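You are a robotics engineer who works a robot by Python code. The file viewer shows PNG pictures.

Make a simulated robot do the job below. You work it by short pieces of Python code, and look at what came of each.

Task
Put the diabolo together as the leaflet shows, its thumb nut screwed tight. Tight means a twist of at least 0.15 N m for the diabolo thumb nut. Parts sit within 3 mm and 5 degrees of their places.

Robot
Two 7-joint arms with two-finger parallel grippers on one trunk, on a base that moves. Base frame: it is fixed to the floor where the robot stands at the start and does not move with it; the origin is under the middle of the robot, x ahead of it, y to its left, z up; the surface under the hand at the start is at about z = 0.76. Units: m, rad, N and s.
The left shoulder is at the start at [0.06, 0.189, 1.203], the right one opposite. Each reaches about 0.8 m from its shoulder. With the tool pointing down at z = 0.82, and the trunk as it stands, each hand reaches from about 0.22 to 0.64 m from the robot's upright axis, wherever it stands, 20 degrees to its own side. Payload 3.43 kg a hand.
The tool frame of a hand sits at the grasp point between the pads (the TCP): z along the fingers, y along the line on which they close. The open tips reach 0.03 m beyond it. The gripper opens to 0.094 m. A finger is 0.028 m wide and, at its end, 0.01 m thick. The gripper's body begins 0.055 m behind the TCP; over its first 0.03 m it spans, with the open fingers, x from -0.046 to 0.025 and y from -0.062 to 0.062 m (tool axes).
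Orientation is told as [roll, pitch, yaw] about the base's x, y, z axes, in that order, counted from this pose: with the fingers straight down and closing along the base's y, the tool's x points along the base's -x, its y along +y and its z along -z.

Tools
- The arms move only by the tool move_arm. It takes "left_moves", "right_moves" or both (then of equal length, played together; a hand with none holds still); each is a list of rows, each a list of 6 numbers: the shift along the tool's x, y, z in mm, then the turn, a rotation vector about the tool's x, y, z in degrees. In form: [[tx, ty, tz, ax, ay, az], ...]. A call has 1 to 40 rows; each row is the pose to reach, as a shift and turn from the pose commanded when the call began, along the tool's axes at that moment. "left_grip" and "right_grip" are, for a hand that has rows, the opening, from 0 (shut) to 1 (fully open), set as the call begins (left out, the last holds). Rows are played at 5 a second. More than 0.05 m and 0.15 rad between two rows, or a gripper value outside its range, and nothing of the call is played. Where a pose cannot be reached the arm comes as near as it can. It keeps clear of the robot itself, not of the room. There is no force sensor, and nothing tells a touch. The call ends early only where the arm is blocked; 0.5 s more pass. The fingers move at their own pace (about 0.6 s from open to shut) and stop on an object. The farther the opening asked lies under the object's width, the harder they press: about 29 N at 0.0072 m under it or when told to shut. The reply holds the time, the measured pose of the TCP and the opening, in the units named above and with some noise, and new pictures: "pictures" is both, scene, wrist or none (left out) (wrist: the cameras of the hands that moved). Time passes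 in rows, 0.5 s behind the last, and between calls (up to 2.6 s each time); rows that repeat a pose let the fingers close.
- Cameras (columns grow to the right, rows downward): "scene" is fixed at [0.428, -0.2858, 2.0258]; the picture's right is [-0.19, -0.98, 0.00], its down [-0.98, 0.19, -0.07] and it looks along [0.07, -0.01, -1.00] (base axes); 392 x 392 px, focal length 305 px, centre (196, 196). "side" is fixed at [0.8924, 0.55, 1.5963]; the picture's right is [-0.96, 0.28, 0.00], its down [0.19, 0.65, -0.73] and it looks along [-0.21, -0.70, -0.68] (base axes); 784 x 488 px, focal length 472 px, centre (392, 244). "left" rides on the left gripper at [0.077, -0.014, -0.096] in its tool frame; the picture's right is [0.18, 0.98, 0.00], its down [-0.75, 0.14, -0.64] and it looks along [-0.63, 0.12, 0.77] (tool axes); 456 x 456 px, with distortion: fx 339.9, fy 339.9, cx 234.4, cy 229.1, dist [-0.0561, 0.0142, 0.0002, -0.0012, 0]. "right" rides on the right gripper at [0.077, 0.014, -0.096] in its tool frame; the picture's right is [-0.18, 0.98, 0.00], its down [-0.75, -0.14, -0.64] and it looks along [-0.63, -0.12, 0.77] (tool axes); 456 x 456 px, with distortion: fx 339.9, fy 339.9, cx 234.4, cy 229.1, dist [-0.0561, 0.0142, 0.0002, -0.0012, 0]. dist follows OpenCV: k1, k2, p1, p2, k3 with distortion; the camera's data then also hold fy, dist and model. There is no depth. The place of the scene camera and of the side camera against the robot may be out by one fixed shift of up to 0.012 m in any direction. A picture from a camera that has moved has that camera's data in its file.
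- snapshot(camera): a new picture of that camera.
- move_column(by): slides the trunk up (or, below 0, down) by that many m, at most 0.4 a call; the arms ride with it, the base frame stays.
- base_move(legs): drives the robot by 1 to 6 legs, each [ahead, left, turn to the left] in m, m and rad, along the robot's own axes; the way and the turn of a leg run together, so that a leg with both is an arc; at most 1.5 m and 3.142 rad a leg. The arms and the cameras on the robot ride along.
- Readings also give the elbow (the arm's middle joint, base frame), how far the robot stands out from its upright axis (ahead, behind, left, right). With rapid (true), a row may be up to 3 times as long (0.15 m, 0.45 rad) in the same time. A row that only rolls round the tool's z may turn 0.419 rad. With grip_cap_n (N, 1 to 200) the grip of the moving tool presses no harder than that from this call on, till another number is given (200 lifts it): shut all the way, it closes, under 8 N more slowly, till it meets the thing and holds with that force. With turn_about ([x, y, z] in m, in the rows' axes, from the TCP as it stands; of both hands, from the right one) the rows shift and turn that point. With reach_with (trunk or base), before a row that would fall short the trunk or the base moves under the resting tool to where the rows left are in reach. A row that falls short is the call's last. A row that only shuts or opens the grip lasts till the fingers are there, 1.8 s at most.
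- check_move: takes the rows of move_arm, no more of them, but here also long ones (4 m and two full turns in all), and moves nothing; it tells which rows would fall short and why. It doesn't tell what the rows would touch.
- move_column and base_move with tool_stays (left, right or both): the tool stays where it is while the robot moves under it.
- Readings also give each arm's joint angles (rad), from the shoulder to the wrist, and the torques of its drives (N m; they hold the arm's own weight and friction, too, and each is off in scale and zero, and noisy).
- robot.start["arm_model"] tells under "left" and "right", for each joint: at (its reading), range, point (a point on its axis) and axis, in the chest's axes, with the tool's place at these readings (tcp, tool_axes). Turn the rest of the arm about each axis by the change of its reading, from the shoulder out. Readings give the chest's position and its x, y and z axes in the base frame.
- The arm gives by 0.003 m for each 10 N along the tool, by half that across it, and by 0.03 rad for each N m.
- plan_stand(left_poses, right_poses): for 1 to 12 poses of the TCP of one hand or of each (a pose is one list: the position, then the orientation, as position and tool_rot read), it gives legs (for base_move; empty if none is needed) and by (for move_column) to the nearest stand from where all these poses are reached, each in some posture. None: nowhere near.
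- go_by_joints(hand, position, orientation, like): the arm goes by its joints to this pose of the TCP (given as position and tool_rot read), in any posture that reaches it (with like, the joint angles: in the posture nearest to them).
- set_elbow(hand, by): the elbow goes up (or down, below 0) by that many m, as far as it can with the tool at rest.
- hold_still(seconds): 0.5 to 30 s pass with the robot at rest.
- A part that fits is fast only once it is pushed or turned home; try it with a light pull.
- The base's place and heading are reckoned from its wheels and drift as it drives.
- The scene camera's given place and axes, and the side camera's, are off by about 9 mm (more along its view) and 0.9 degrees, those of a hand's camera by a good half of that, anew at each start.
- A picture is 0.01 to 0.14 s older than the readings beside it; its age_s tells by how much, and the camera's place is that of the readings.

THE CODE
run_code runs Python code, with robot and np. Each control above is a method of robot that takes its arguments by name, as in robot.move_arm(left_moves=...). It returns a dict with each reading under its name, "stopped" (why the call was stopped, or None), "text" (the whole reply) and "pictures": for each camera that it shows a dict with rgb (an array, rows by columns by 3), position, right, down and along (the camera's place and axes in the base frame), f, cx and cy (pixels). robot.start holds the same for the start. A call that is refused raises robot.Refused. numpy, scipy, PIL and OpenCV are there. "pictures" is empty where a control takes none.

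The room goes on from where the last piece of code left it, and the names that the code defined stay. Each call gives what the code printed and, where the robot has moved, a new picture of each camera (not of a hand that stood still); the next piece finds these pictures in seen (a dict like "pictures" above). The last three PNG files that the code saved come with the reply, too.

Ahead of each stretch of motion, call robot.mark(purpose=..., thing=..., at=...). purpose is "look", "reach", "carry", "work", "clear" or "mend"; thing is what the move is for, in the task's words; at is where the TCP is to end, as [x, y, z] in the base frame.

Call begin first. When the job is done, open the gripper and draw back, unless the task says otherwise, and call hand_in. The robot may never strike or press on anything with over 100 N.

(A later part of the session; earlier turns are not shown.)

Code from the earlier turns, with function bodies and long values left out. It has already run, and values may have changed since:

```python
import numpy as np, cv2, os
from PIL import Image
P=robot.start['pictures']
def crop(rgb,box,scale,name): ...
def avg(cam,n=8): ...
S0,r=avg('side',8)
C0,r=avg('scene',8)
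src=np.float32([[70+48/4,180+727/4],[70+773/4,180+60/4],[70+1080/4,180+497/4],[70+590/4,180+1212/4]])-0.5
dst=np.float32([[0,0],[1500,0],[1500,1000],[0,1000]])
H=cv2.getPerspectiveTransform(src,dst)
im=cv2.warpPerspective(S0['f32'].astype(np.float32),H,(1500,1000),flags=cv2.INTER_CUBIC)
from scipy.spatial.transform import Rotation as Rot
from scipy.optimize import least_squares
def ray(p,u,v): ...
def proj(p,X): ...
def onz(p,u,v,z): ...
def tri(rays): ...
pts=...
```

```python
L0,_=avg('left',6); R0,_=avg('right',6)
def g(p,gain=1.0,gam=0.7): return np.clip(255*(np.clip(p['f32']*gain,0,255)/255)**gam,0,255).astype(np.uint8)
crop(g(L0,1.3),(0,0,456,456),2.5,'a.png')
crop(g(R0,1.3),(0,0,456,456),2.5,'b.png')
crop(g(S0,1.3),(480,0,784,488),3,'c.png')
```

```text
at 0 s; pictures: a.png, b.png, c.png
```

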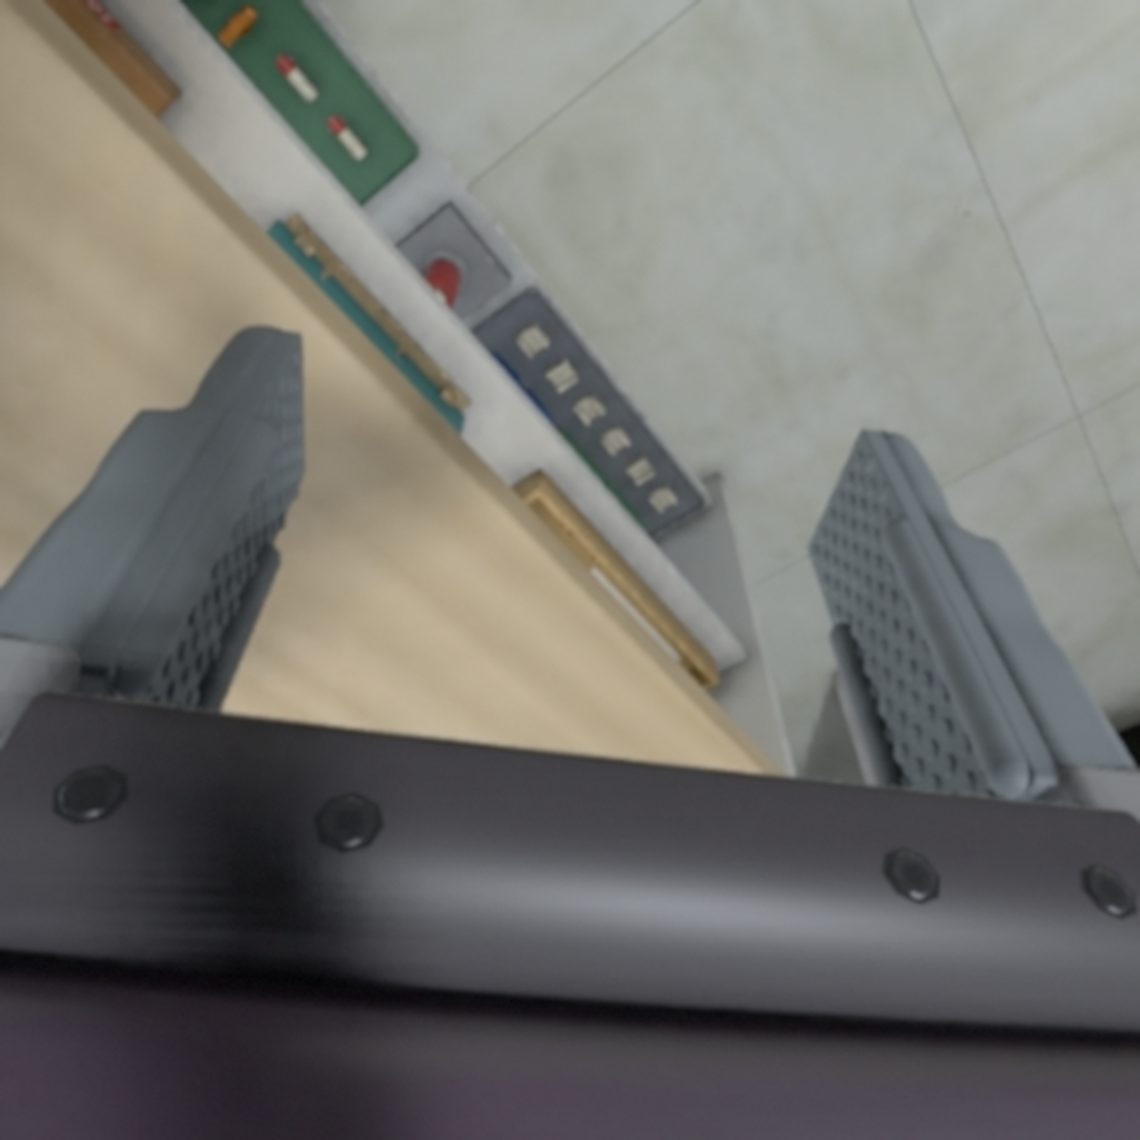

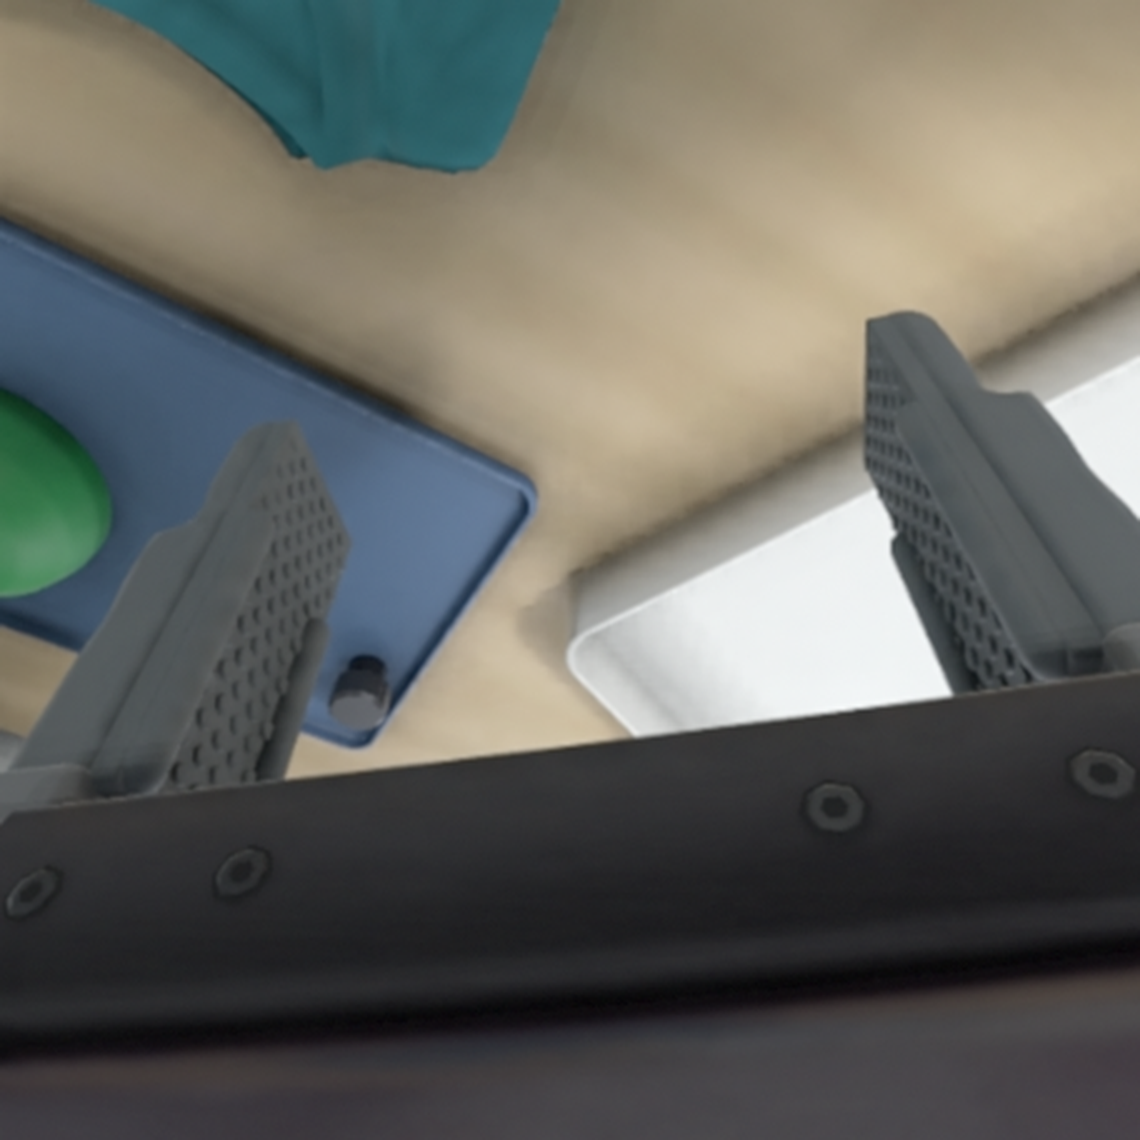

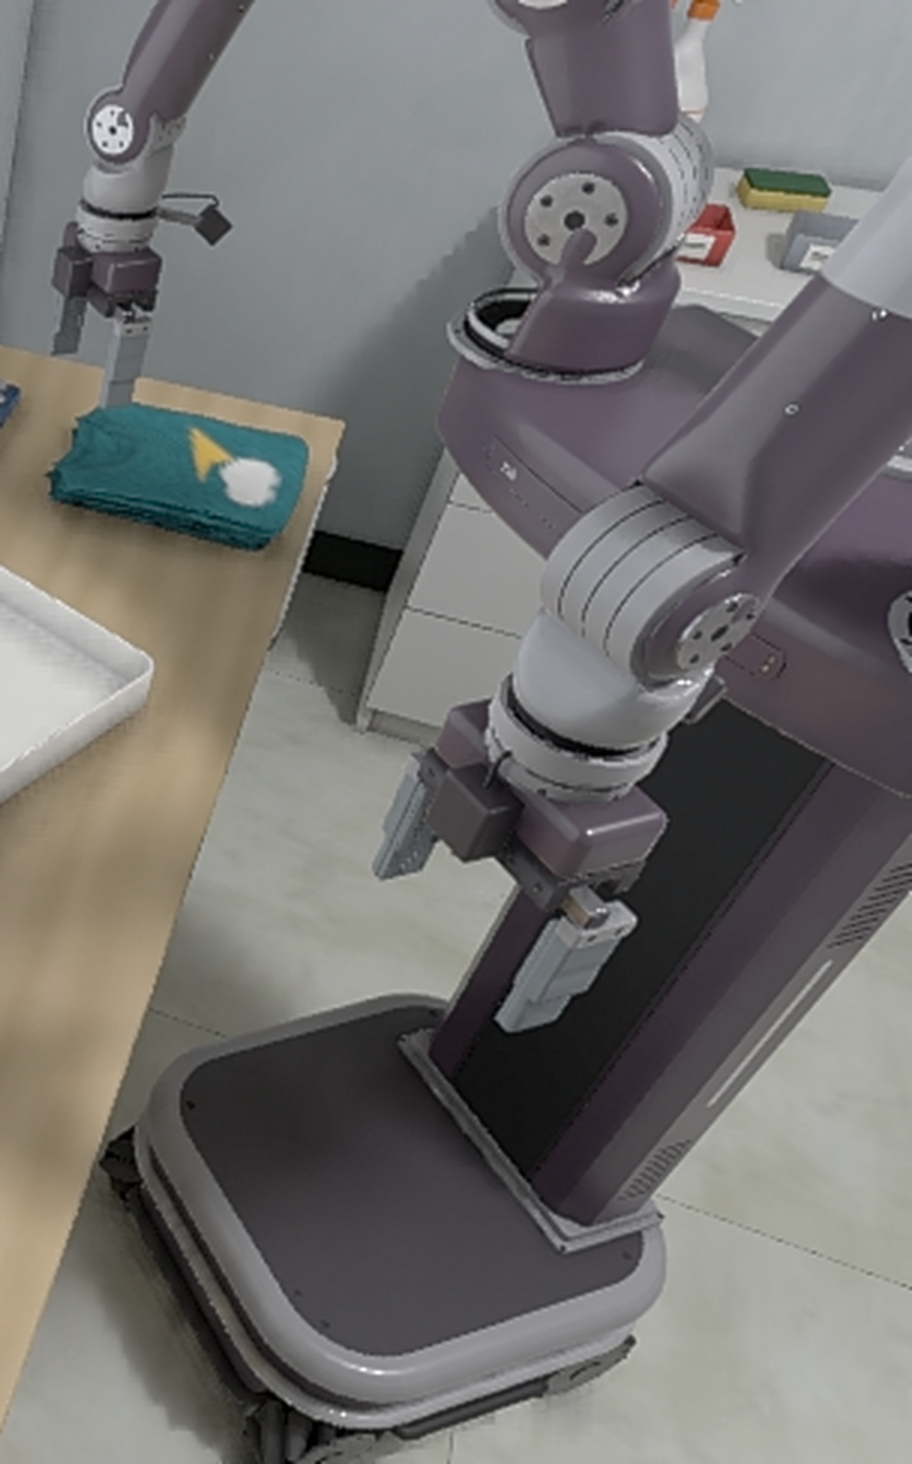

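```python
R_DOWN=np.diag([-1.,1.,-1.])
def rpy2R(rpy): return Rot.from_euler('xyz',rpy).as_matrix()@R_DOWN
def R2rpy(R): return Rot.from_matrix(R@R_DOWN.T).as_euler('xyz')
st=robot.start
def pose(r,h): return np.array(r[h+'_position'],float),rpy2R(r[h+'_tool_rot'])
for h,p in (('left',L0),('right',R0)):
    t,R=pose(st,h)
    print(h,'cam in tool',R.T@(p['position']-t),R.T@p['right'],R.T@p['down'],R.T@p['along'])
    for y in (-0.047,0.047):
        for x in (0.014,-0.014):
            print((x,y),proj(p,t+R@np.array([x,y,0.03]))[0]*2.5)
nv=np.array([np.cos(np.radians(-40.1)),np.sin(np.radians(-40.1)),0]); tv=np.array([-nv[1],nv[0],0])
def nt(X): return np.array([X@nv,X@tv,X[2]])
for name,uv in dict(foot=(715,473),lowshelf_end=(712,505),low_front=(320,0),low_front2=(530,285),up_end=(745,660),up_front=(180,0)).items():
    print(name,[nt(onz(L0,uv[0]/2.5,uv[1]/2.5,z)) for z in (0,0.1,0.4)])
print('edge',[nt(onz(L0,u/2.5,v/2.5,0.76)) for u,v in ((5,0),(400,400),(765,770))])
print('edge scene',[nt(onz(C0,u/3,v/3,0.76)) for u,v in ((0,497),(470,790),(892,1053))])
print('base',[onz(C0,u/3,v/3,0.25) for u,v in ((362,850),(380,815),(470,795),(590,950))])
for k,uv in dict(nut=(358,707),trayD=(538,490),trayA=(362,748),w3=(568,655)).items():
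    s,c=pts[{'w3':'tray w3'}.get(k,k)]
    print(k,tri([ray(R0,uv[0]/2.5,uv[1]/2.5),ray(C0,*c)]),tri([ray(R0,uv[0]/2.5,uv[1]/2.5),ray(S0,*s)]))
```

```text
left cam in tool [ 0.0785 -0.0141 -0.0961] [ 0.1823  0.9832 -0.0017] [-0.7543  0.1387 -0.6417] [-0.6307  0.1182  0.767 ]
(0.014, -0.047) [306.3248 340.6366]
(-0.014, -0.047) [309.617  485.0895]
(0.014, 0.047) [866.2725 434.2798]
(-0.014, 0.047) [810.1593 558.9914]
right cam in tool [ 0.075   0.0136 -0.0986] [-0.1846  0.9828  0.0002] [-0.7531 -0.1413 -0.6426] [-0.6315 -0.1188  0.7662]
(0.014, -0.047) [303.7278 408.0654]
(-0.014, -0.047) [360.6292 535.7186]
(0.014, 0.047) [864.2148 311.3058]
(-0.014, 0.047) [861.6159 458.8863]
foot [array([0.4243, 1.0436, 0.    ]), array([0.3971, 0.9815, 0.1   ]), array([0.3154, 0.7953, 0.4   ])]
lowshelf_end [array([0.4624, 1.0916, 0.    ]), array([0.4318, 1.0253, 0.1   ]), array([0.3399, 0.8262, 0.4   ])]
low_front [array([0.4092, 0.2389, 0.    ]), array([0.3834, 0.2487, 0.1   ]), array([0.3057, 0.2779, 0.4   ])]
low_front2 [array([0.4477, 0.6347, 0.    ]), array([0.4183, 0.6092, 0.1   ]), array([0.3304, 0.5324, 0.4   ])]
up_end [array([0.6143, 1.4285, 0.    ]), array([0.5701, 1.3321, 0.1   ]), array([0.4376, 1.0429, 0.4   ])]
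up_front [array([0.5293, 0.1367, 0.    ]), array([0.4927, 0.1556, 0.1   ]), array([0.3829, 0.2121, 0.4   ])]
edge [array([0.2998, 0.2383, 0.76  ]), array([0.3096, 0.4426, 0.76  ]), array([0.3265, 0.797 , 0.76  ])]
edge scene [array([0.301 , 0.8815, 0.76  ]), array([0.271 , 0.1072, 0.76  ]), array([ 0.2452, -0.5585,  0.76  ])]
base [array([0.1429, 0.208 , 0.25  ]), array([0.2012, 0.163 , 0.25  ]), array([ 0.2059, -0.013 ,  0.25  ]), array([-0.1218, -0.1842,  0.25  ])]
nut (array([ 0.4359, -0.632 ,  0.8005]), [np.float64(0.009913483319115896), np.float64(0.009913483319116359)]) (array([ 0.4487, -0.6519,  0.792 ]), [np.float64(0.0038611120208648414), np.float64(0.003861112020864432)])
trayD (array([ 0.3499, -0.5292,  0.7741]), [np.float64(0.010712979958993849), np.float64(0.010712979958993975)]) (array([ 0.3556, -0.5429,  0.7717]), [np.float64(0.003157089176714072), np.float64(0.003157089176714143)])
trayA (array([ 0.4899, -0.656 ,  0.7785]), [np.float64(0.008762804349336665), np.float64(0.008762804349336538)]) (array([ 0.5025, -0.6738,  0.7706]), [np.float64(0.0030635545781588424), np.float64(0.0030635545781591065)])
w3 (array([ 0.4063, -0.5276,  0.8126]), [np.float64(0.010785228093567896), np.float64(0.01078522809356778)]) (array([ 0.4178, -0.5424,  0.8062]), [np.float64(0.00321771701074656), np.float64(0.003217717010746541)])
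at 0 s; pictures: none, as the robot has not moved
```

```python
for i in range(3):
    for h in ('left','right'):
        p=robot.snapshot(camera=h)['pictures'][h]; print(h,p['position'],p['right'],p['down'],p['along'],p['age_s'])
print(repr(P['right']['position']), P['right']['position'].tolist())
r=robot.check_move(right_moves=[[0,0,50,0,0,0],[-200,-130,150,0,0,0]])
print(r)
print(st['text'])
print([m for m in dir(robot) if not m.startswith('_')])
```

```text
left [0.3154 0.1894 1.1207] [-0.1823  0.9832  0.003 ] [0.7556 0.1381 0.6403] [ 0.6292  0.119  -0.7681] 0.094
right [ 0.1634 -0.4857  1.0595] [0.1836 0.983  0.0014] [ 0.7545 -0.1418  0.6408] [ 0.6301 -0.1166 -0.7677] 0.109
left [0.3154 0.1894 1.1207] [-0.1823  0.9832  0.003 ] [0.7556 0.1381 0.6403] [ 0.6292  0.119  -0.7681] 0.094
right [ 0.1634 -0.4857  1.0595] [0.1836 0.983  0.0014] [ 0.7545 -0.1418  0.6408] [ 0.6301 -0.1166 -0.7677] 0.109
left [0.3154 0.1894 1.1207] [-0.1823  0.9832  0.003 ] [0.7556 0.1381 0.6403] [ 0.6292  0.119  -0.7681] 0.094
right [ 0.1634 -0.4857  1.0595] [0.1836 0.983  0.0014] [ 0.7545 -0.1418  0.6408] [ 0.6301 -0.1166 -0.7677] 0.109
array([ 0.1634, -0.4857,  1.0595]) [0.1634, -0.4857, 1.0595]
{'stopped': None, 'text': 'right hand would fall short: row 2 (row 2: joint 6 at its end (1 is at the shoulder); short by 0.022 m and 0.0 rad; no clear posture reaches the last pose from here; it does with the base 0.1 m ahead and 0.0 to the left; it does with the tool turned by [-0.524, 0.0, 0.0] rad about the base axes; with reach_with the robot looks for a place from which the rows are in reach)', 'right hand would fall short': 'row 2 (row 2: joint 6 at its end (1 is at the shoulder); short by 0.022 m and 0.0 rad; no clear posture reaches the last pose from here; it does with the base 0.1 m ahead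 and 0.0 to the left; it does with the tool turned by [-0.524, 0.0, 0.0] rad about the base axes; with reach_with the robot looks for a place from which the rows are in reach)', 'pictures': {}}
time: 0.0
left_position: [0.3937, 0.2036, 1.0245]
left_tool_rot: [0.001, 0.002, 0.0]
left_gripper_width: 0.094
left_joint angles: [0.049, 0.312, 0.382, 1.97, 0.0, 0.476, -0.049]
left_joint torques: [0.75, -7.53, -6.46, -2.91, -0.14, 0.14, -0.03]
left_elbow: [0.2372, 0.1973, 1.4539]
right_position: [0.2382, -0.499, 0.9607]
right_tool_rot: [0.002, 0.002, 0.001]
right_gripper_width: 0.0941
right_joint angles: [1.051, 0.471, 0.497, 1.784, 0.0, 0.389, -1.051]
right_joint torques: [0.05, -11.22, -7.29, -2.89, -0.18, 0.17, 0.02]
right_elbow: [0.1725, -0.381, 1.4061]
trunk travel left (down, up): [-0.775, 0.215]
robot x, y, heading: [-0.0038, 0.0014, 0.004]
stands out: [0.439, 0.23, 0.266, 0.562]
chest position: [0.0017, -0.0024, 1.2018]
chest axes: [[1.0, 0.0, -0.0011], [0.0, 1.0, 0.0009], [0.0011, -0.0009, 1.0]]
['Refused', 'start']
at 0 s; pictures: scene, side
```

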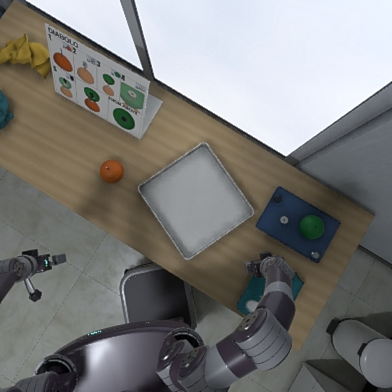

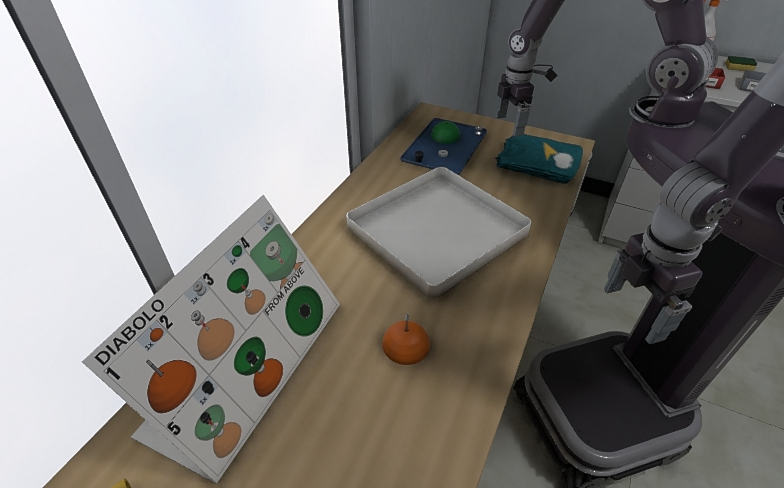

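```python
from PIL import ImageDraw
def zoom(p,box,s,pts3=(),pts2=(),gain=1.3,gam=0.8,name=None,lines=(),grid=0):
    src=p['f32'] if 'f32' in p else p['rgb'].astype(float)
    a=np.clip(255*(np.clip(src*gain,0,255)/255)**gam,0,255).astype(np.uint8)
    im=Image.fromarray(a).crop(box); im=im.resize((int(im.width*s),int(im.height*s)),Image.BICUBIC)
    d=ImageDraw.Draw(im)
    off=p.get('pixoff',0.0)
    def T(uv): return ((uv[0]+off-box[0])*s,(uv[1]+off-box[1])*s)
    for X in pts3:
        u,v=T(proj(p,X)[0]); d.ellipse([u-2,v-2,u+2,v+2],fill=(255,0,0))
    for uv in pts2:
        u,v=T(uv); d.ellipse([u-2,v-2,u+2,v+2],fill=(0,255,255))
    for L in lines:
        d.line([T(uv) for uv in proj(p,np.array(L))],fill=(255,255,0),width=1)
    if name: im.save(name)
    return im
def cam2tool(p,h):
    Rc=np.stack([p['right'],p['down'],p['along']],1)
    return Rc
tips=lambda t,R,w=0.094:[t+R@np.array([x,y,0.03]) for y in (-w/2,w/2) for x in (0.014,-0.014)]
tl,Rl=np.array([0.3924,0.2034,1.0244]),rpy2R([0.001,0.002,0]); tr,Rr=np.array([0.239,-0.4997,0.9625]),rpy2R([0.002,0.002,0.001])
zoom(S0,(595,225,705,355),9,tips(tl,Rl),name='a.png')
zoom(S0,(490,30,560,145),10,tips(tr,Rr),name='b.png')
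zoom(C0,(0,240,80,305),14,tips(tl,Rl),name='c.png')
```

```text
at 0 s; pictures: a.png, b.png, c.png
```

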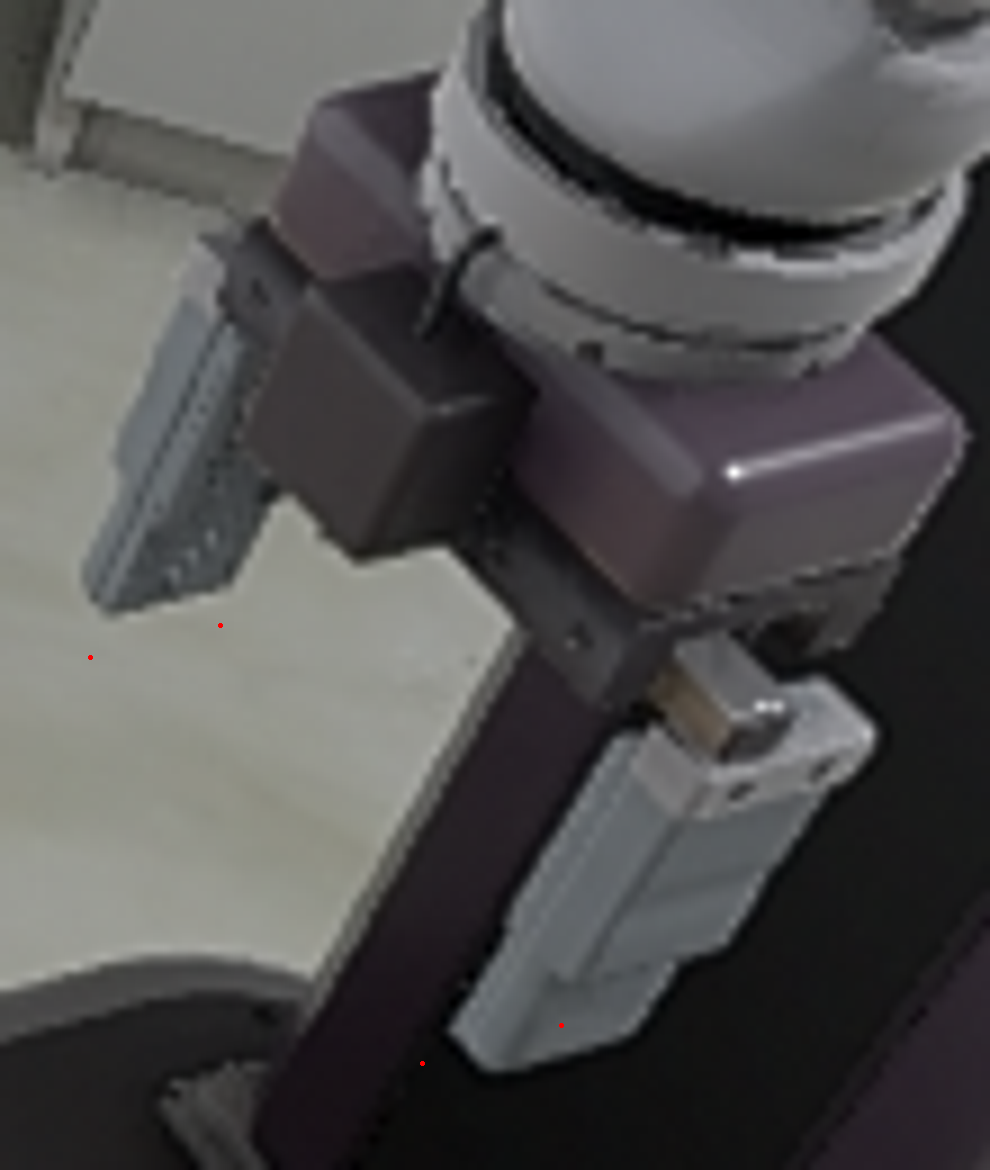

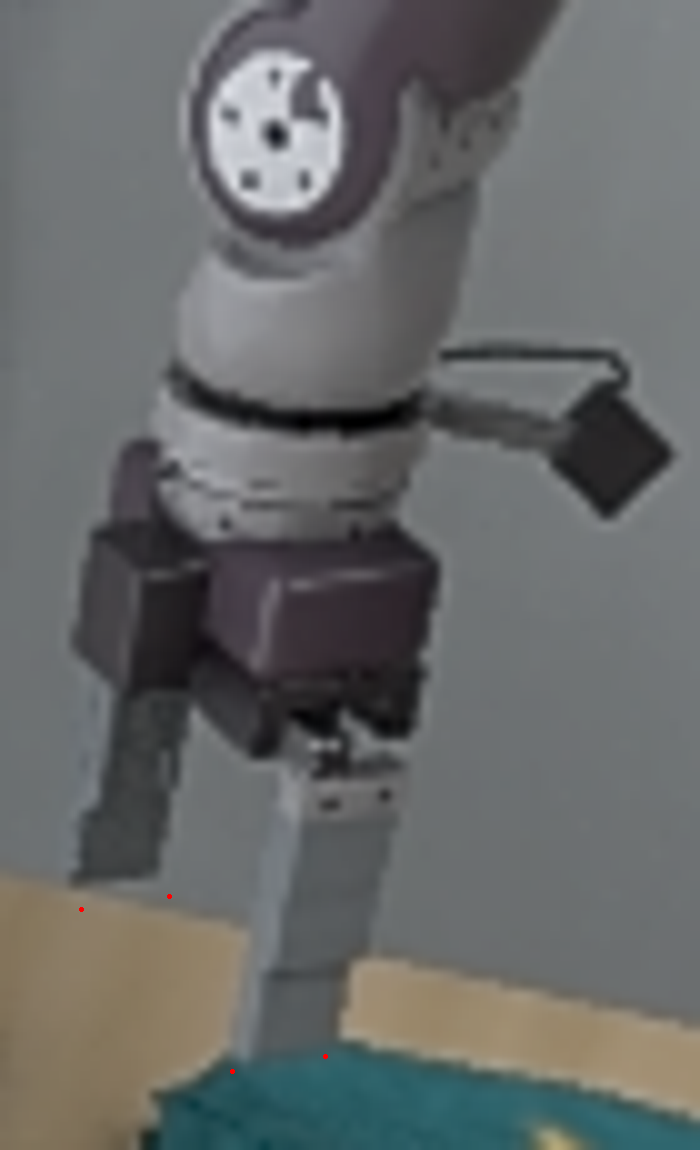

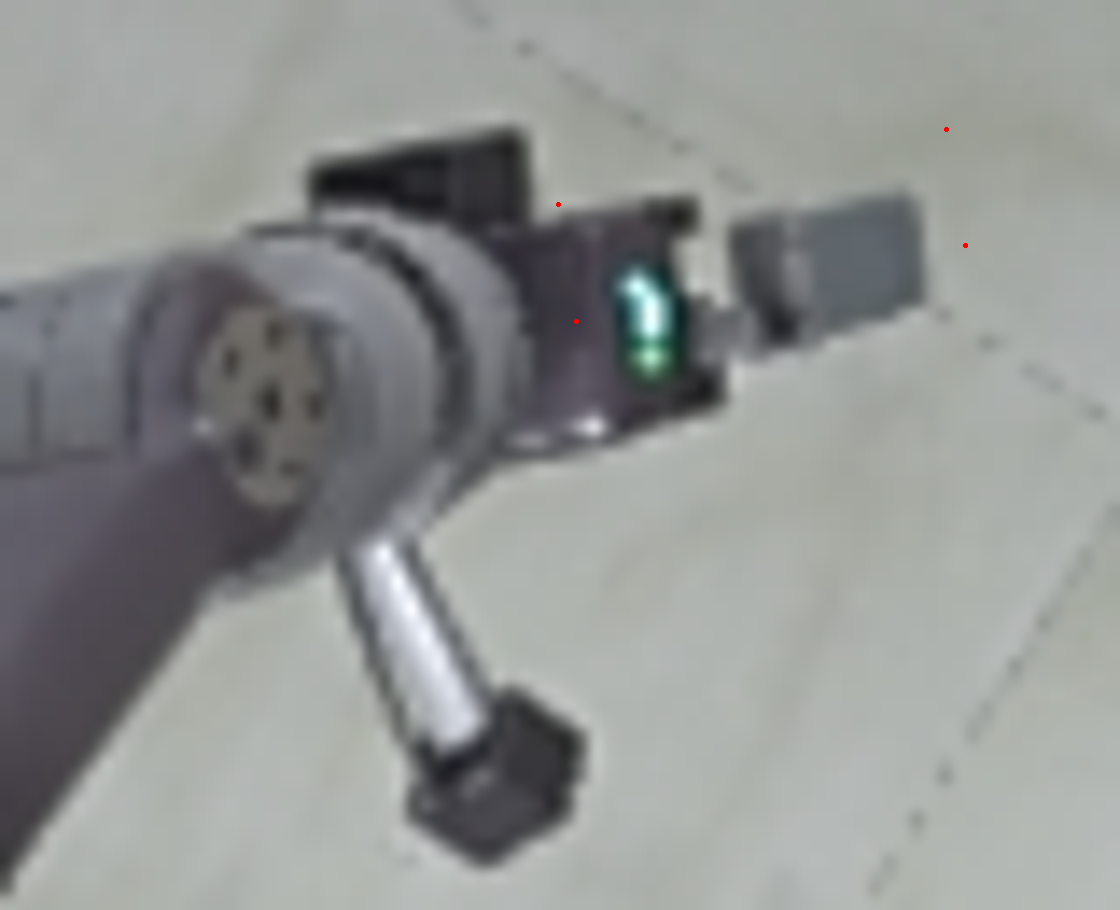

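```python
# nominal hand mounts (exact axes from the tool geometry)
def mount(h):
    s=-1 if h=='left' else 1
    pos=np.array([0.077,0.014*s,-0.096])
    al=np.array([-0.6312,-0.1185*s,0.7665]); al/=np.linalg.norm(al)
    ri=np.array([-0.1845*s,0.9828,0.0]); ri-=al*(ri@al); ri/=np.linalg.norm(ri)
    return pos,np.stack([ri,np.cross(al,ri),al],1)
CAL={k:np.zeros(6) for k in ('scene','side','left','right')}
INTR={k:{a:P[k][a] for a in ('f','fy','cx','cy','dist') if a in P[k]} for k in P}
def mkcam(name,T=None,cal=None):
    c=(cal or CAL)[name]
    if name in ('scene','side'):
        pos=P[name]['position']+c[:3]; Rc=np.stack([P[name]['right'],P[name]['down'],P[name]['along']],1)
        Rc=Rot.from_matrix(Rc).as_matrix()@Rot.from_rotvec(c[3:]).as_matrix()
    else:
        m,Rm=mount(name); t,R=T
        pos=t+R@(m+c[:3]); Rc=R@Rm@Rot.from_rotvec(c[3:]).as_matrix()
    return dict(INTR[name],position=pos,right=Rc[:,0],down=Rc[:,1],along=Rc[:,2])
def tool_from_cam(p,h):
    m,Rm=mount(h); Rc=Rot.from_matrix(np.stack([p['right'],p['down'],p['along']],1)).as_matrix()
    R=Rc@Rm.T; return p['position']-R@m,R
for h in ('left','right'):
    t,R=tool_from_cam(P[h],h); print(h,t,R2rpy(R))
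I3=(np.zeros(3),np.eye(3))
TL0=(tl,Rl); TR0=(tr,Rr)
OBS=[] # (cam,T,point name or xyz,uv,sigma)
for k,(s,c) in pts.items():
    sg=0.4 if k in('axle top','axle base','green hole','washer','hub','nut') else 1.0
    OBS+= [('side',None,k,s,sg),('scene',None,k,c,sg)]
for k,uv in {'nut':(358,707),'trayD':(538,490),'trayA':(362,748),'tray w3':(568,655)}.items():
    OBS.append(('right',TR0,k,(uv[0]/2.5,uv[1]/2.5),1.5))
W=lambda T,x:T[0]+T[1]@np.array(x)
hx=0.0132
OBS+=[('side',None,W(TL0,[-hx,-.047,.03]),(595+108/9,225+615/9),0.7),('side',None,W(TL0,[hx,-.047,.03]),(595+230/9,225+583/9),0.7),
 ('side',None,W(TL0,[-hx,.047,.03]),(595+450/9,225+1032/9),0.7),('side',None,W(TR0,[-hx,-.047,.03]),(497.2,118.6),0.7),('side',None,W(TR0,[hx,-.047,.03]),(505.8,117.4),0.7),
 ('scene',None,W(TL0,[-hx,-.055,.029]),(912/14,240+192/14),0.7),('scene',None,W(TL0,[hx,-.055,.029]),(927/14,240+297/14),0.7)]
FING={'right':[(298,420),(350,543),(867,320),(865,465)],'left':[(302,336),(303,478),(866,431),(810,551)]}
for h in FING:
    for (x,y),uv in zip([(hx,-.047),(-hx,-.047),(hx,.047),(-hx,.047)],FING[h]):
        OBS.append((h,I3,np.array([x,y,.03]),(uv[0]/2.5,uv[1]/2.5),1.5))
ZPRI={'table corner far':(0.76,0.004),'table corner near':(0.76,0.004),'leafBR':(0.762,0.004),'leafBL':(0.762,0.004)}
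PT={k:tri([ray(S0,*s),ray(C0,*c)])[0] for k,(s,c) in pts.items()}
def BA(verbose=True):
    global CAL,PT
    names=sorted({o[2] for o in OBS if isinstance(o[2],str)}); cams=list(CAL)
    for n in names:
        if n not in PT: PT[n]=tri([ray(mkcam(o[0],o[1]),*o[3]) for o in OBS if isinstance(o[2],str) and o[2]==n])[0]
    x0=np.concatenate([CAL[c] for c in cams]+[PT[n] for n in names])
    def un(x): return {c:x[6*i:6*i+6] for i,c in enumerate(cams)},{n:x[24+3*i:27+3*i] for i,n in enumerate(names)}
    def f(x):
        cal,pt=un(x); res=[]
        for c,T,k,uv,sg in OBS:
            res+=list((proj(mkcam(c,T,cal),pt[k] if isinstance(k,str) else k)[0]-uv)/sg)
        for c in cams:
            res+=list(cal[c]/(np.array([.01]*3+[.01]*3) if c in('scene','side') else np.array([.003]*3+[.006]*3)))
        for n,(z,s) in ZPRI.items():
            if n in pt: res.append((pt[n][2]-z)/s)
        return np.array(res)
    s=least_squares(f,x0,loss='soft_l1',x_scale=0.01)
    CAL,pt=un(s.x); PT.update(pt)
    if verbose:
        for c in cams: print(c,CAL[c][:3]*1000,np.degrees(CAL[c][3:]))
        for i,o in enumerate(OBS):
            e=s.fun[2*i:2*i+2]
            if np.abs(e).max()>1.5: print('  res',o[0],o[2],e*o[4])
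    return s
s=BA()
for n,X in PT.items(): print(n,X)
```

```text
left [0.3921 0.2035 1.0245] [ 0.0025  0.003  -0.0023]
right [ 0.2403 -0.4995  0.9634] [0.0017 0.0016 0.0009]
scene [ 4.9645 -7.6676  3.7501] [0.3329 0.5736 0.2863]
side [  1.8755   0.0271 -15.0985] [0.2718 0.2538 0.0561]
left [-0.029   0.5005  0.5899] [0.0184 0.0388 0.0817]
right [-2.523  -0.022   0.9376] [-0.0493 -0.0048  0.0123]
axle top [ 0.6977 -0.002   0.8517]
axle base [ 0.6979 -0.0003  0.8057]
green hole [ 0.3091 -0.7678  0.8111]
washer [ 0.3593 -0.6628  0.7699]
nut [ 0.4467 -0.6483  0.7903]
hub [ 0.1954 -0.7559  0.7837]
trayA [ 0.5005 -0.6713  0.7687]
trayB [ 0.3025 -0.8909  0.7689]
trayC [ 0.1592 -0.7609  0.7684]
trayD [ 0.3555 -0.5411  0.7681]
leafBR [ 0.8089 -0.1422  0.7625]
leafBL [1.0817 0.1762 0.7629]
leafTR [ 0.9231 -0.2381  1.0233]
leafTL [1.1967 0.0771 1.0219]
table corner far [ 0.3049 -1.0419  0.7594]
table corner near [-0.166  -0.6042  0.7603]
tray w1 [ 0.604  -0.1025  0.7948]
tray w2 [ 0.732  -0.4008  0.8049]
tray w3 [ 0.4163 -0.5402  0.8037]
tray w4 [ 0.2812 -0.2439  0.797 ]
at 0 s; pictures: none, as the robot has not moved
```

```python
SC=dict(mkcam('scene'),f32=C0['f32']); SD=dict(mkcam('side'),f32=S0['f32'])
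def ortho(p,z=0.76,xr=(-0.3,1.0),yr=(-1.1,0.4),res=0.00125):
    xs=np.arange(xr[1],xr[0],-res); ys=np.arange(yr[1],yr[0],-res)
    X,Y=np.meshgrid(xs,ys,indexing='ij')
    uv=proj(p,np.stack([X.ravel(),Y.ravel(),np.full(X.size,z)],1))-0.5
    a=cv2.remap(p['f32'].astype(np.float32),uv[:,0].reshape(X.shape).astype(np.float32),uv[:,1].reshape(X.shape).astype(np.float32),cv2.INTER_CUBIC)
    im=Image.fromarray(np.clip(a*1.4,0,255).astype(np.uint8)); d=ImageDraw.Draw(im)
    for x in np.arange(np.ceil(xr[0]*10)/10,xr[1],0.1):
        r=(xr[1]-x)/res; d.line([(0,r),(im.width,r)],fill=(255,255,0),width=1); d.text((2,r),'%.1f'%x,fill=(255,0,0))
    for y in np.arange(np.ceil(yr[0]*10)/10,yr[1],0.1):
        c=(yr[1]-y)/res; d.line([(c,0),(c,im.height)],fill=(255,255,0),width=1); d.text((c+2,2),'%.1f'%y,fill=(255,0,0))
    return im
ortho(SC).save('a.png')
def circ(c,r,n=60,ax=np.eye(3)):
    a=np.linspace(0,2*np.pi,n+1); return np.array(c)+r*(np.outer(np.cos(a),ax[:,0])+np.outer(np.sin(a),ax[:,1]))
O=np.array([0.6978,-0.001,0.76])
prof=[(0.05,0),(0.047,0.011),(0.040,0.024),(0.029,0.037),(0.012,0.046)]
zoom(SD,(370,300,440,370),14,lines=[circ(O+[0,0,z],r) for r,z in prof],name='b.png')
G=np.array([0.3091,-0.7678,0.764])
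zoom(SD,(425,113,470,150),22,lines=[circ(G+[0,0,z],r) for r,z in prof],name='c.png',gain=1.8)
e=[onz(SC,u/3,v/3,0.76) for u,v in ((0,497),(470,790),(892,1053))]; print(e, np.degrees(np.arctan2(*(e[0]-e[2])[1::-1])))
```

```text
[array([0.8114, 0.4556, 0.76  ]), array([ 0.2871, -0.1125,  0.76  ]), array([-0.1663, -0.6039,  0.76  ])] 47.30152049219175
at 0 s; pictures: a.png, b.png, c.png
```

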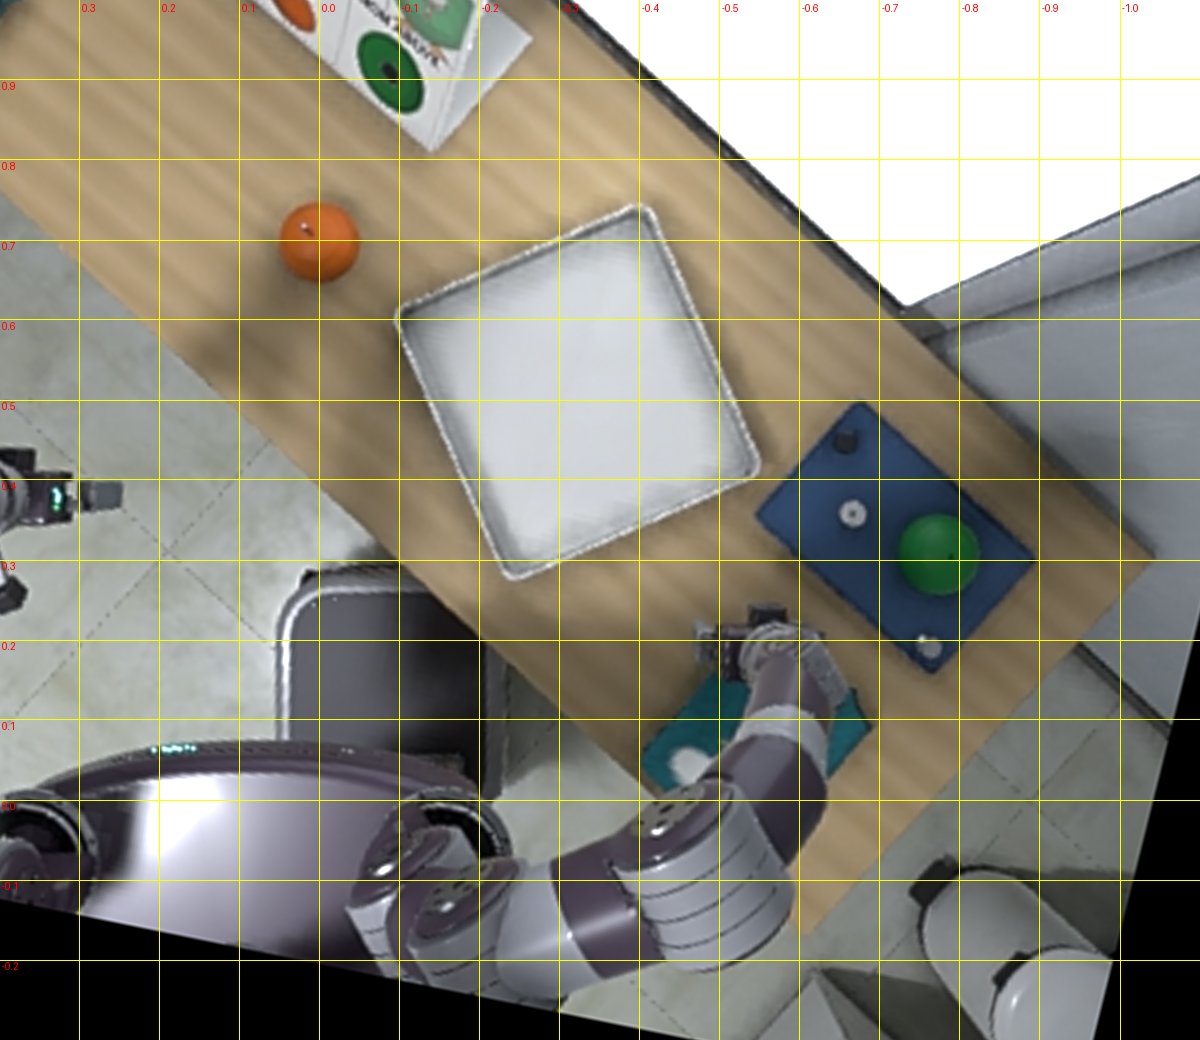

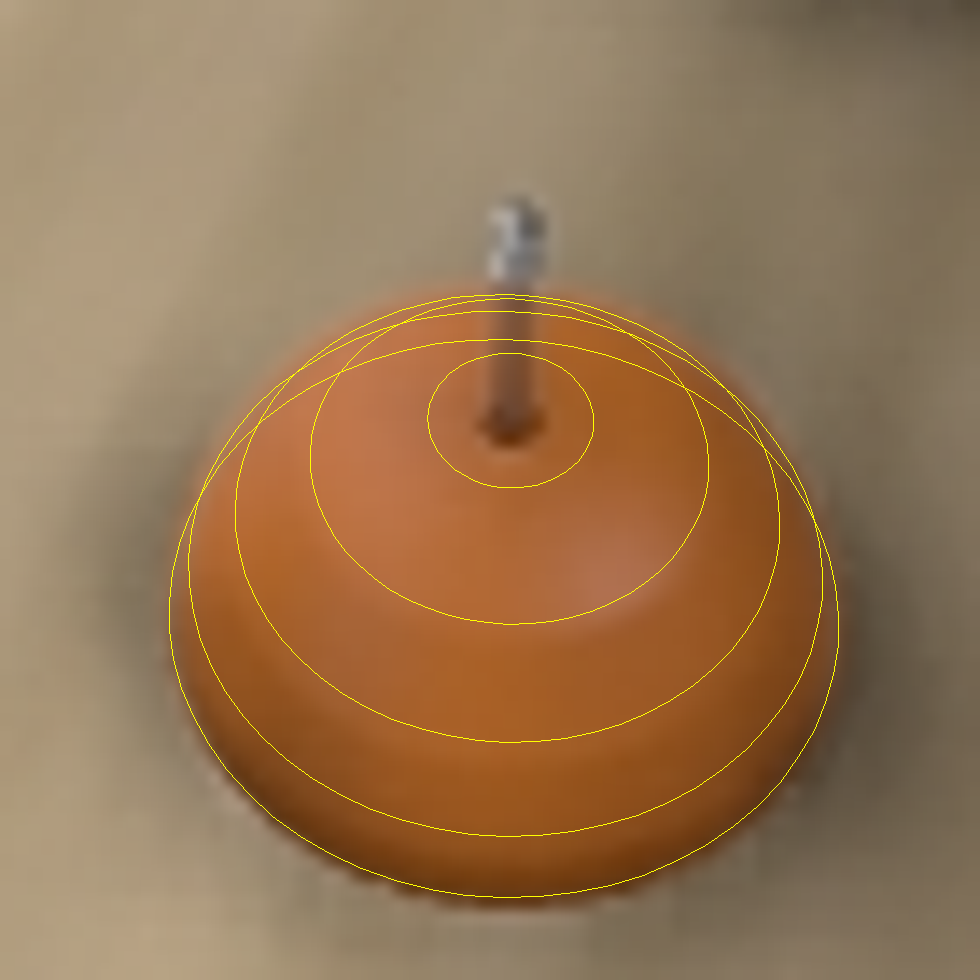

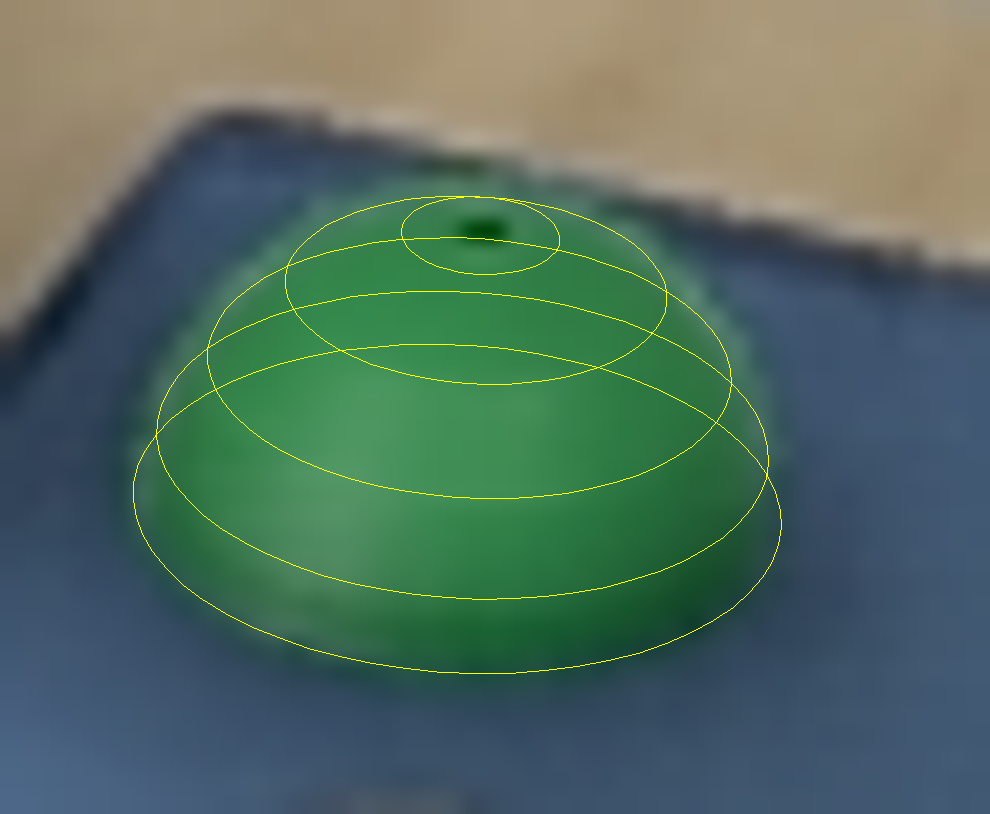

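```python
a=np.radians(-42.7); nv=np.array([np.cos(a),np.sin(a),0]); tv=np.array([-nv[1],nv[0],0])
LC0=dict(mkcam('left',TL0),f32=L0['f32'])
for name,uv in dict(foot=(715,473),lowshelf_end=(712,505),low_front=(320,0),low_front2=(530,285),up_end=(745,660),up_front=(180,0)).items():
    print(name,[nt(onz(LC0,uv[0]/2.5,uv[1]/2.5,z)) for z in (0,0.06,0.1,0.4)])
def rect(hx_,hy,z): return [[hx_,hy,z],[hx_,-hy,z],[-hx_,-hy,z],[-hx_,hy,z],[hx_,hy,z]]
zoom(SD,(500,310,720,488),5,lines=[rect(.23,.21,0.0),rect(.23,.21,0.17)],name='a.png',gain=1.8)
zoom(SC,(100,250,220,350),9,lines=[rect(.23,.21,0.17)],name='b.png',gain=1.8)
AM=st['arm_model']
CH0=np.array([0.0,0.0,1.2025])
def fk(h,q,allp=False):
    m=AM[h]; R=np.eye(3); t=np.zeros(3); pts_=[]; axs=[]
    for i in range(7):
        p=np.array(m['point'][i]); ax=np.array(m['axis'][i]); ax=ax/np.linalg.norm(ax)
        pts_.append(R@p+t); axs.append(R@ax)
        Ri=Rot.from_rotvec(ax*(q[i]-m['at'][i])).as_matrix()
        t=t+R@(p-Ri@p); R=R@Ri
    Rt=R@Rot.from_matrix(np.array(m['tool_axes']).T).as_matrix(); tt=R@np.array(m['tcp'])+t
    return (tt,Rt,np.array(pts_),np.array(axs)) if allp else (tt,Rt)
def chestT(stand):
    x,y,th,dz=stand; R=Rot.from_euler('z',th).as_matrix()
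    return np.array([x,y,1.2018+dz])+R@np.array([0.0017,-0.0015,0]),R
def ik(h,T,stand,q0,wq=0.02,margin=0.03):
    c,Rc=chestT(stand); t=Rc.T@(T[0]-c); R=Rc.T@T[1]
    rg=np.array(AM[h]['range']); lo,hi=rg[:,0]+margin,rg[:,1]-margin
    q0=np.clip(q0,lo+1e-3,hi-1e-3)
    def f(q):
        tt,Rt=fk(h,q); return np.concatenate([(tt-t)*10,Rot.from_matrix(Rt@R.T).as_rotvec()*3,wq*(q-q0)])
    s=least_squares(f,q0,bounds=(lo,hi),max_nfev=60)
    return s.x,np.linalg.norm(s.fun[:3])/10,np.linalg.norm(s.fun[3:6])/3
def tool(az,tilt,roll=0):
    # az: azimuth (deg) the fingers lean toward, tilt from straight down (deg), roll about tool z; roll 0 = camera under / toward the robot
    return (Rot.from_euler('z',az,degrees=True)*Rot.from_euler('y',-tilt,degrees=True)).as_matrix()@R_DOWN@Rot.from_euler('z',roll,degrees=True).as_matrix()
qL=np.array(st['left_joint angles']); qR=np.array(st['right_joint angles'])
print(fk('left',qL)[0]+chestT((0,0,0,0))[0])
for tilt in (25,30,35,45):
    print(tilt,ik('left',(np.array([0.69,0,0.845]),tool(-17,tilt)),(0,0,0,0),qL))
```

```text
foot [array([0.3756, 1.0625, 0.    ]), array([0.361 , 1.0245, 0.06  ]), array([0.3513, 0.9992, 0.1   ]), array([0.2783, 0.8093, 0.4   ])]
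lowshelf_end [array([0.4114, 1.1123, 0.    ]), array([0.3949, 1.0716, 0.06  ]), array([0.3839, 1.0445, 0.1   ]), array([0.3013, 0.8413, 0.4   ])]
low_front [array([0.3983, 0.2584, 0.    ]), array([0.3825, 0.2635, 0.06  ]), array([0.372 , 0.2669, 0.1   ]), array([0.2929, 0.2924, 0.4   ])]
low_front2 [array([0.4181, 0.6553, 0.    ]), array([0.4012, 0.6392, 0.06  ]), array([0.39  , 0.6284, 0.1   ]), array([0.3056, 0.5476, 0.4   ])]
up_end [array([0.5473, 1.4559, 0.    ]), array([0.5235, 1.3968, 0.06  ]), array([0.5076, 1.3575, 0.1   ]), array([0.3887, 1.0622, 0.4   ])]
up_front [array([0.523, 0.162, 0.   ]), array([0.5005, 0.1722, 0.06  ]), array([0.4855, 0.1791, 0.1   ]), array([0.3731, 0.2304, 0.4   ])]
[0.3925 0.2045 1.0241]
25 (array([-0.2897,  1.8355, -0.1962,  0.3753,  0.0038,  0.6892, -0.0096]), np.float64(0.0015512487265771416), np.float64(0.002626202782184541))
30 (array([-0.2895,  1.6339, -0.0535,  0.6318,  0.0078,  0.4068, -0.0138]), np.float64(0.00014147233787523746), np.float64(0.0001962897991974817))
35 (array([-0.2893,  1.5496,  0.0207,  0.7489,  0.0179,  0.2128, -0.024 ]), np.float64(8.730767571464034e-05), np.float64(8.43026796527905e-05))
45 (array([-0.2889,  1.4758,  0.1173,  0.8743, -0.046 , -0.11  ,  0.0396]), np.float64(5.5201031474968596e-05), np.float64(6.468266437862255e-05))
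at 0 s; pictures: a.png, b.png
```

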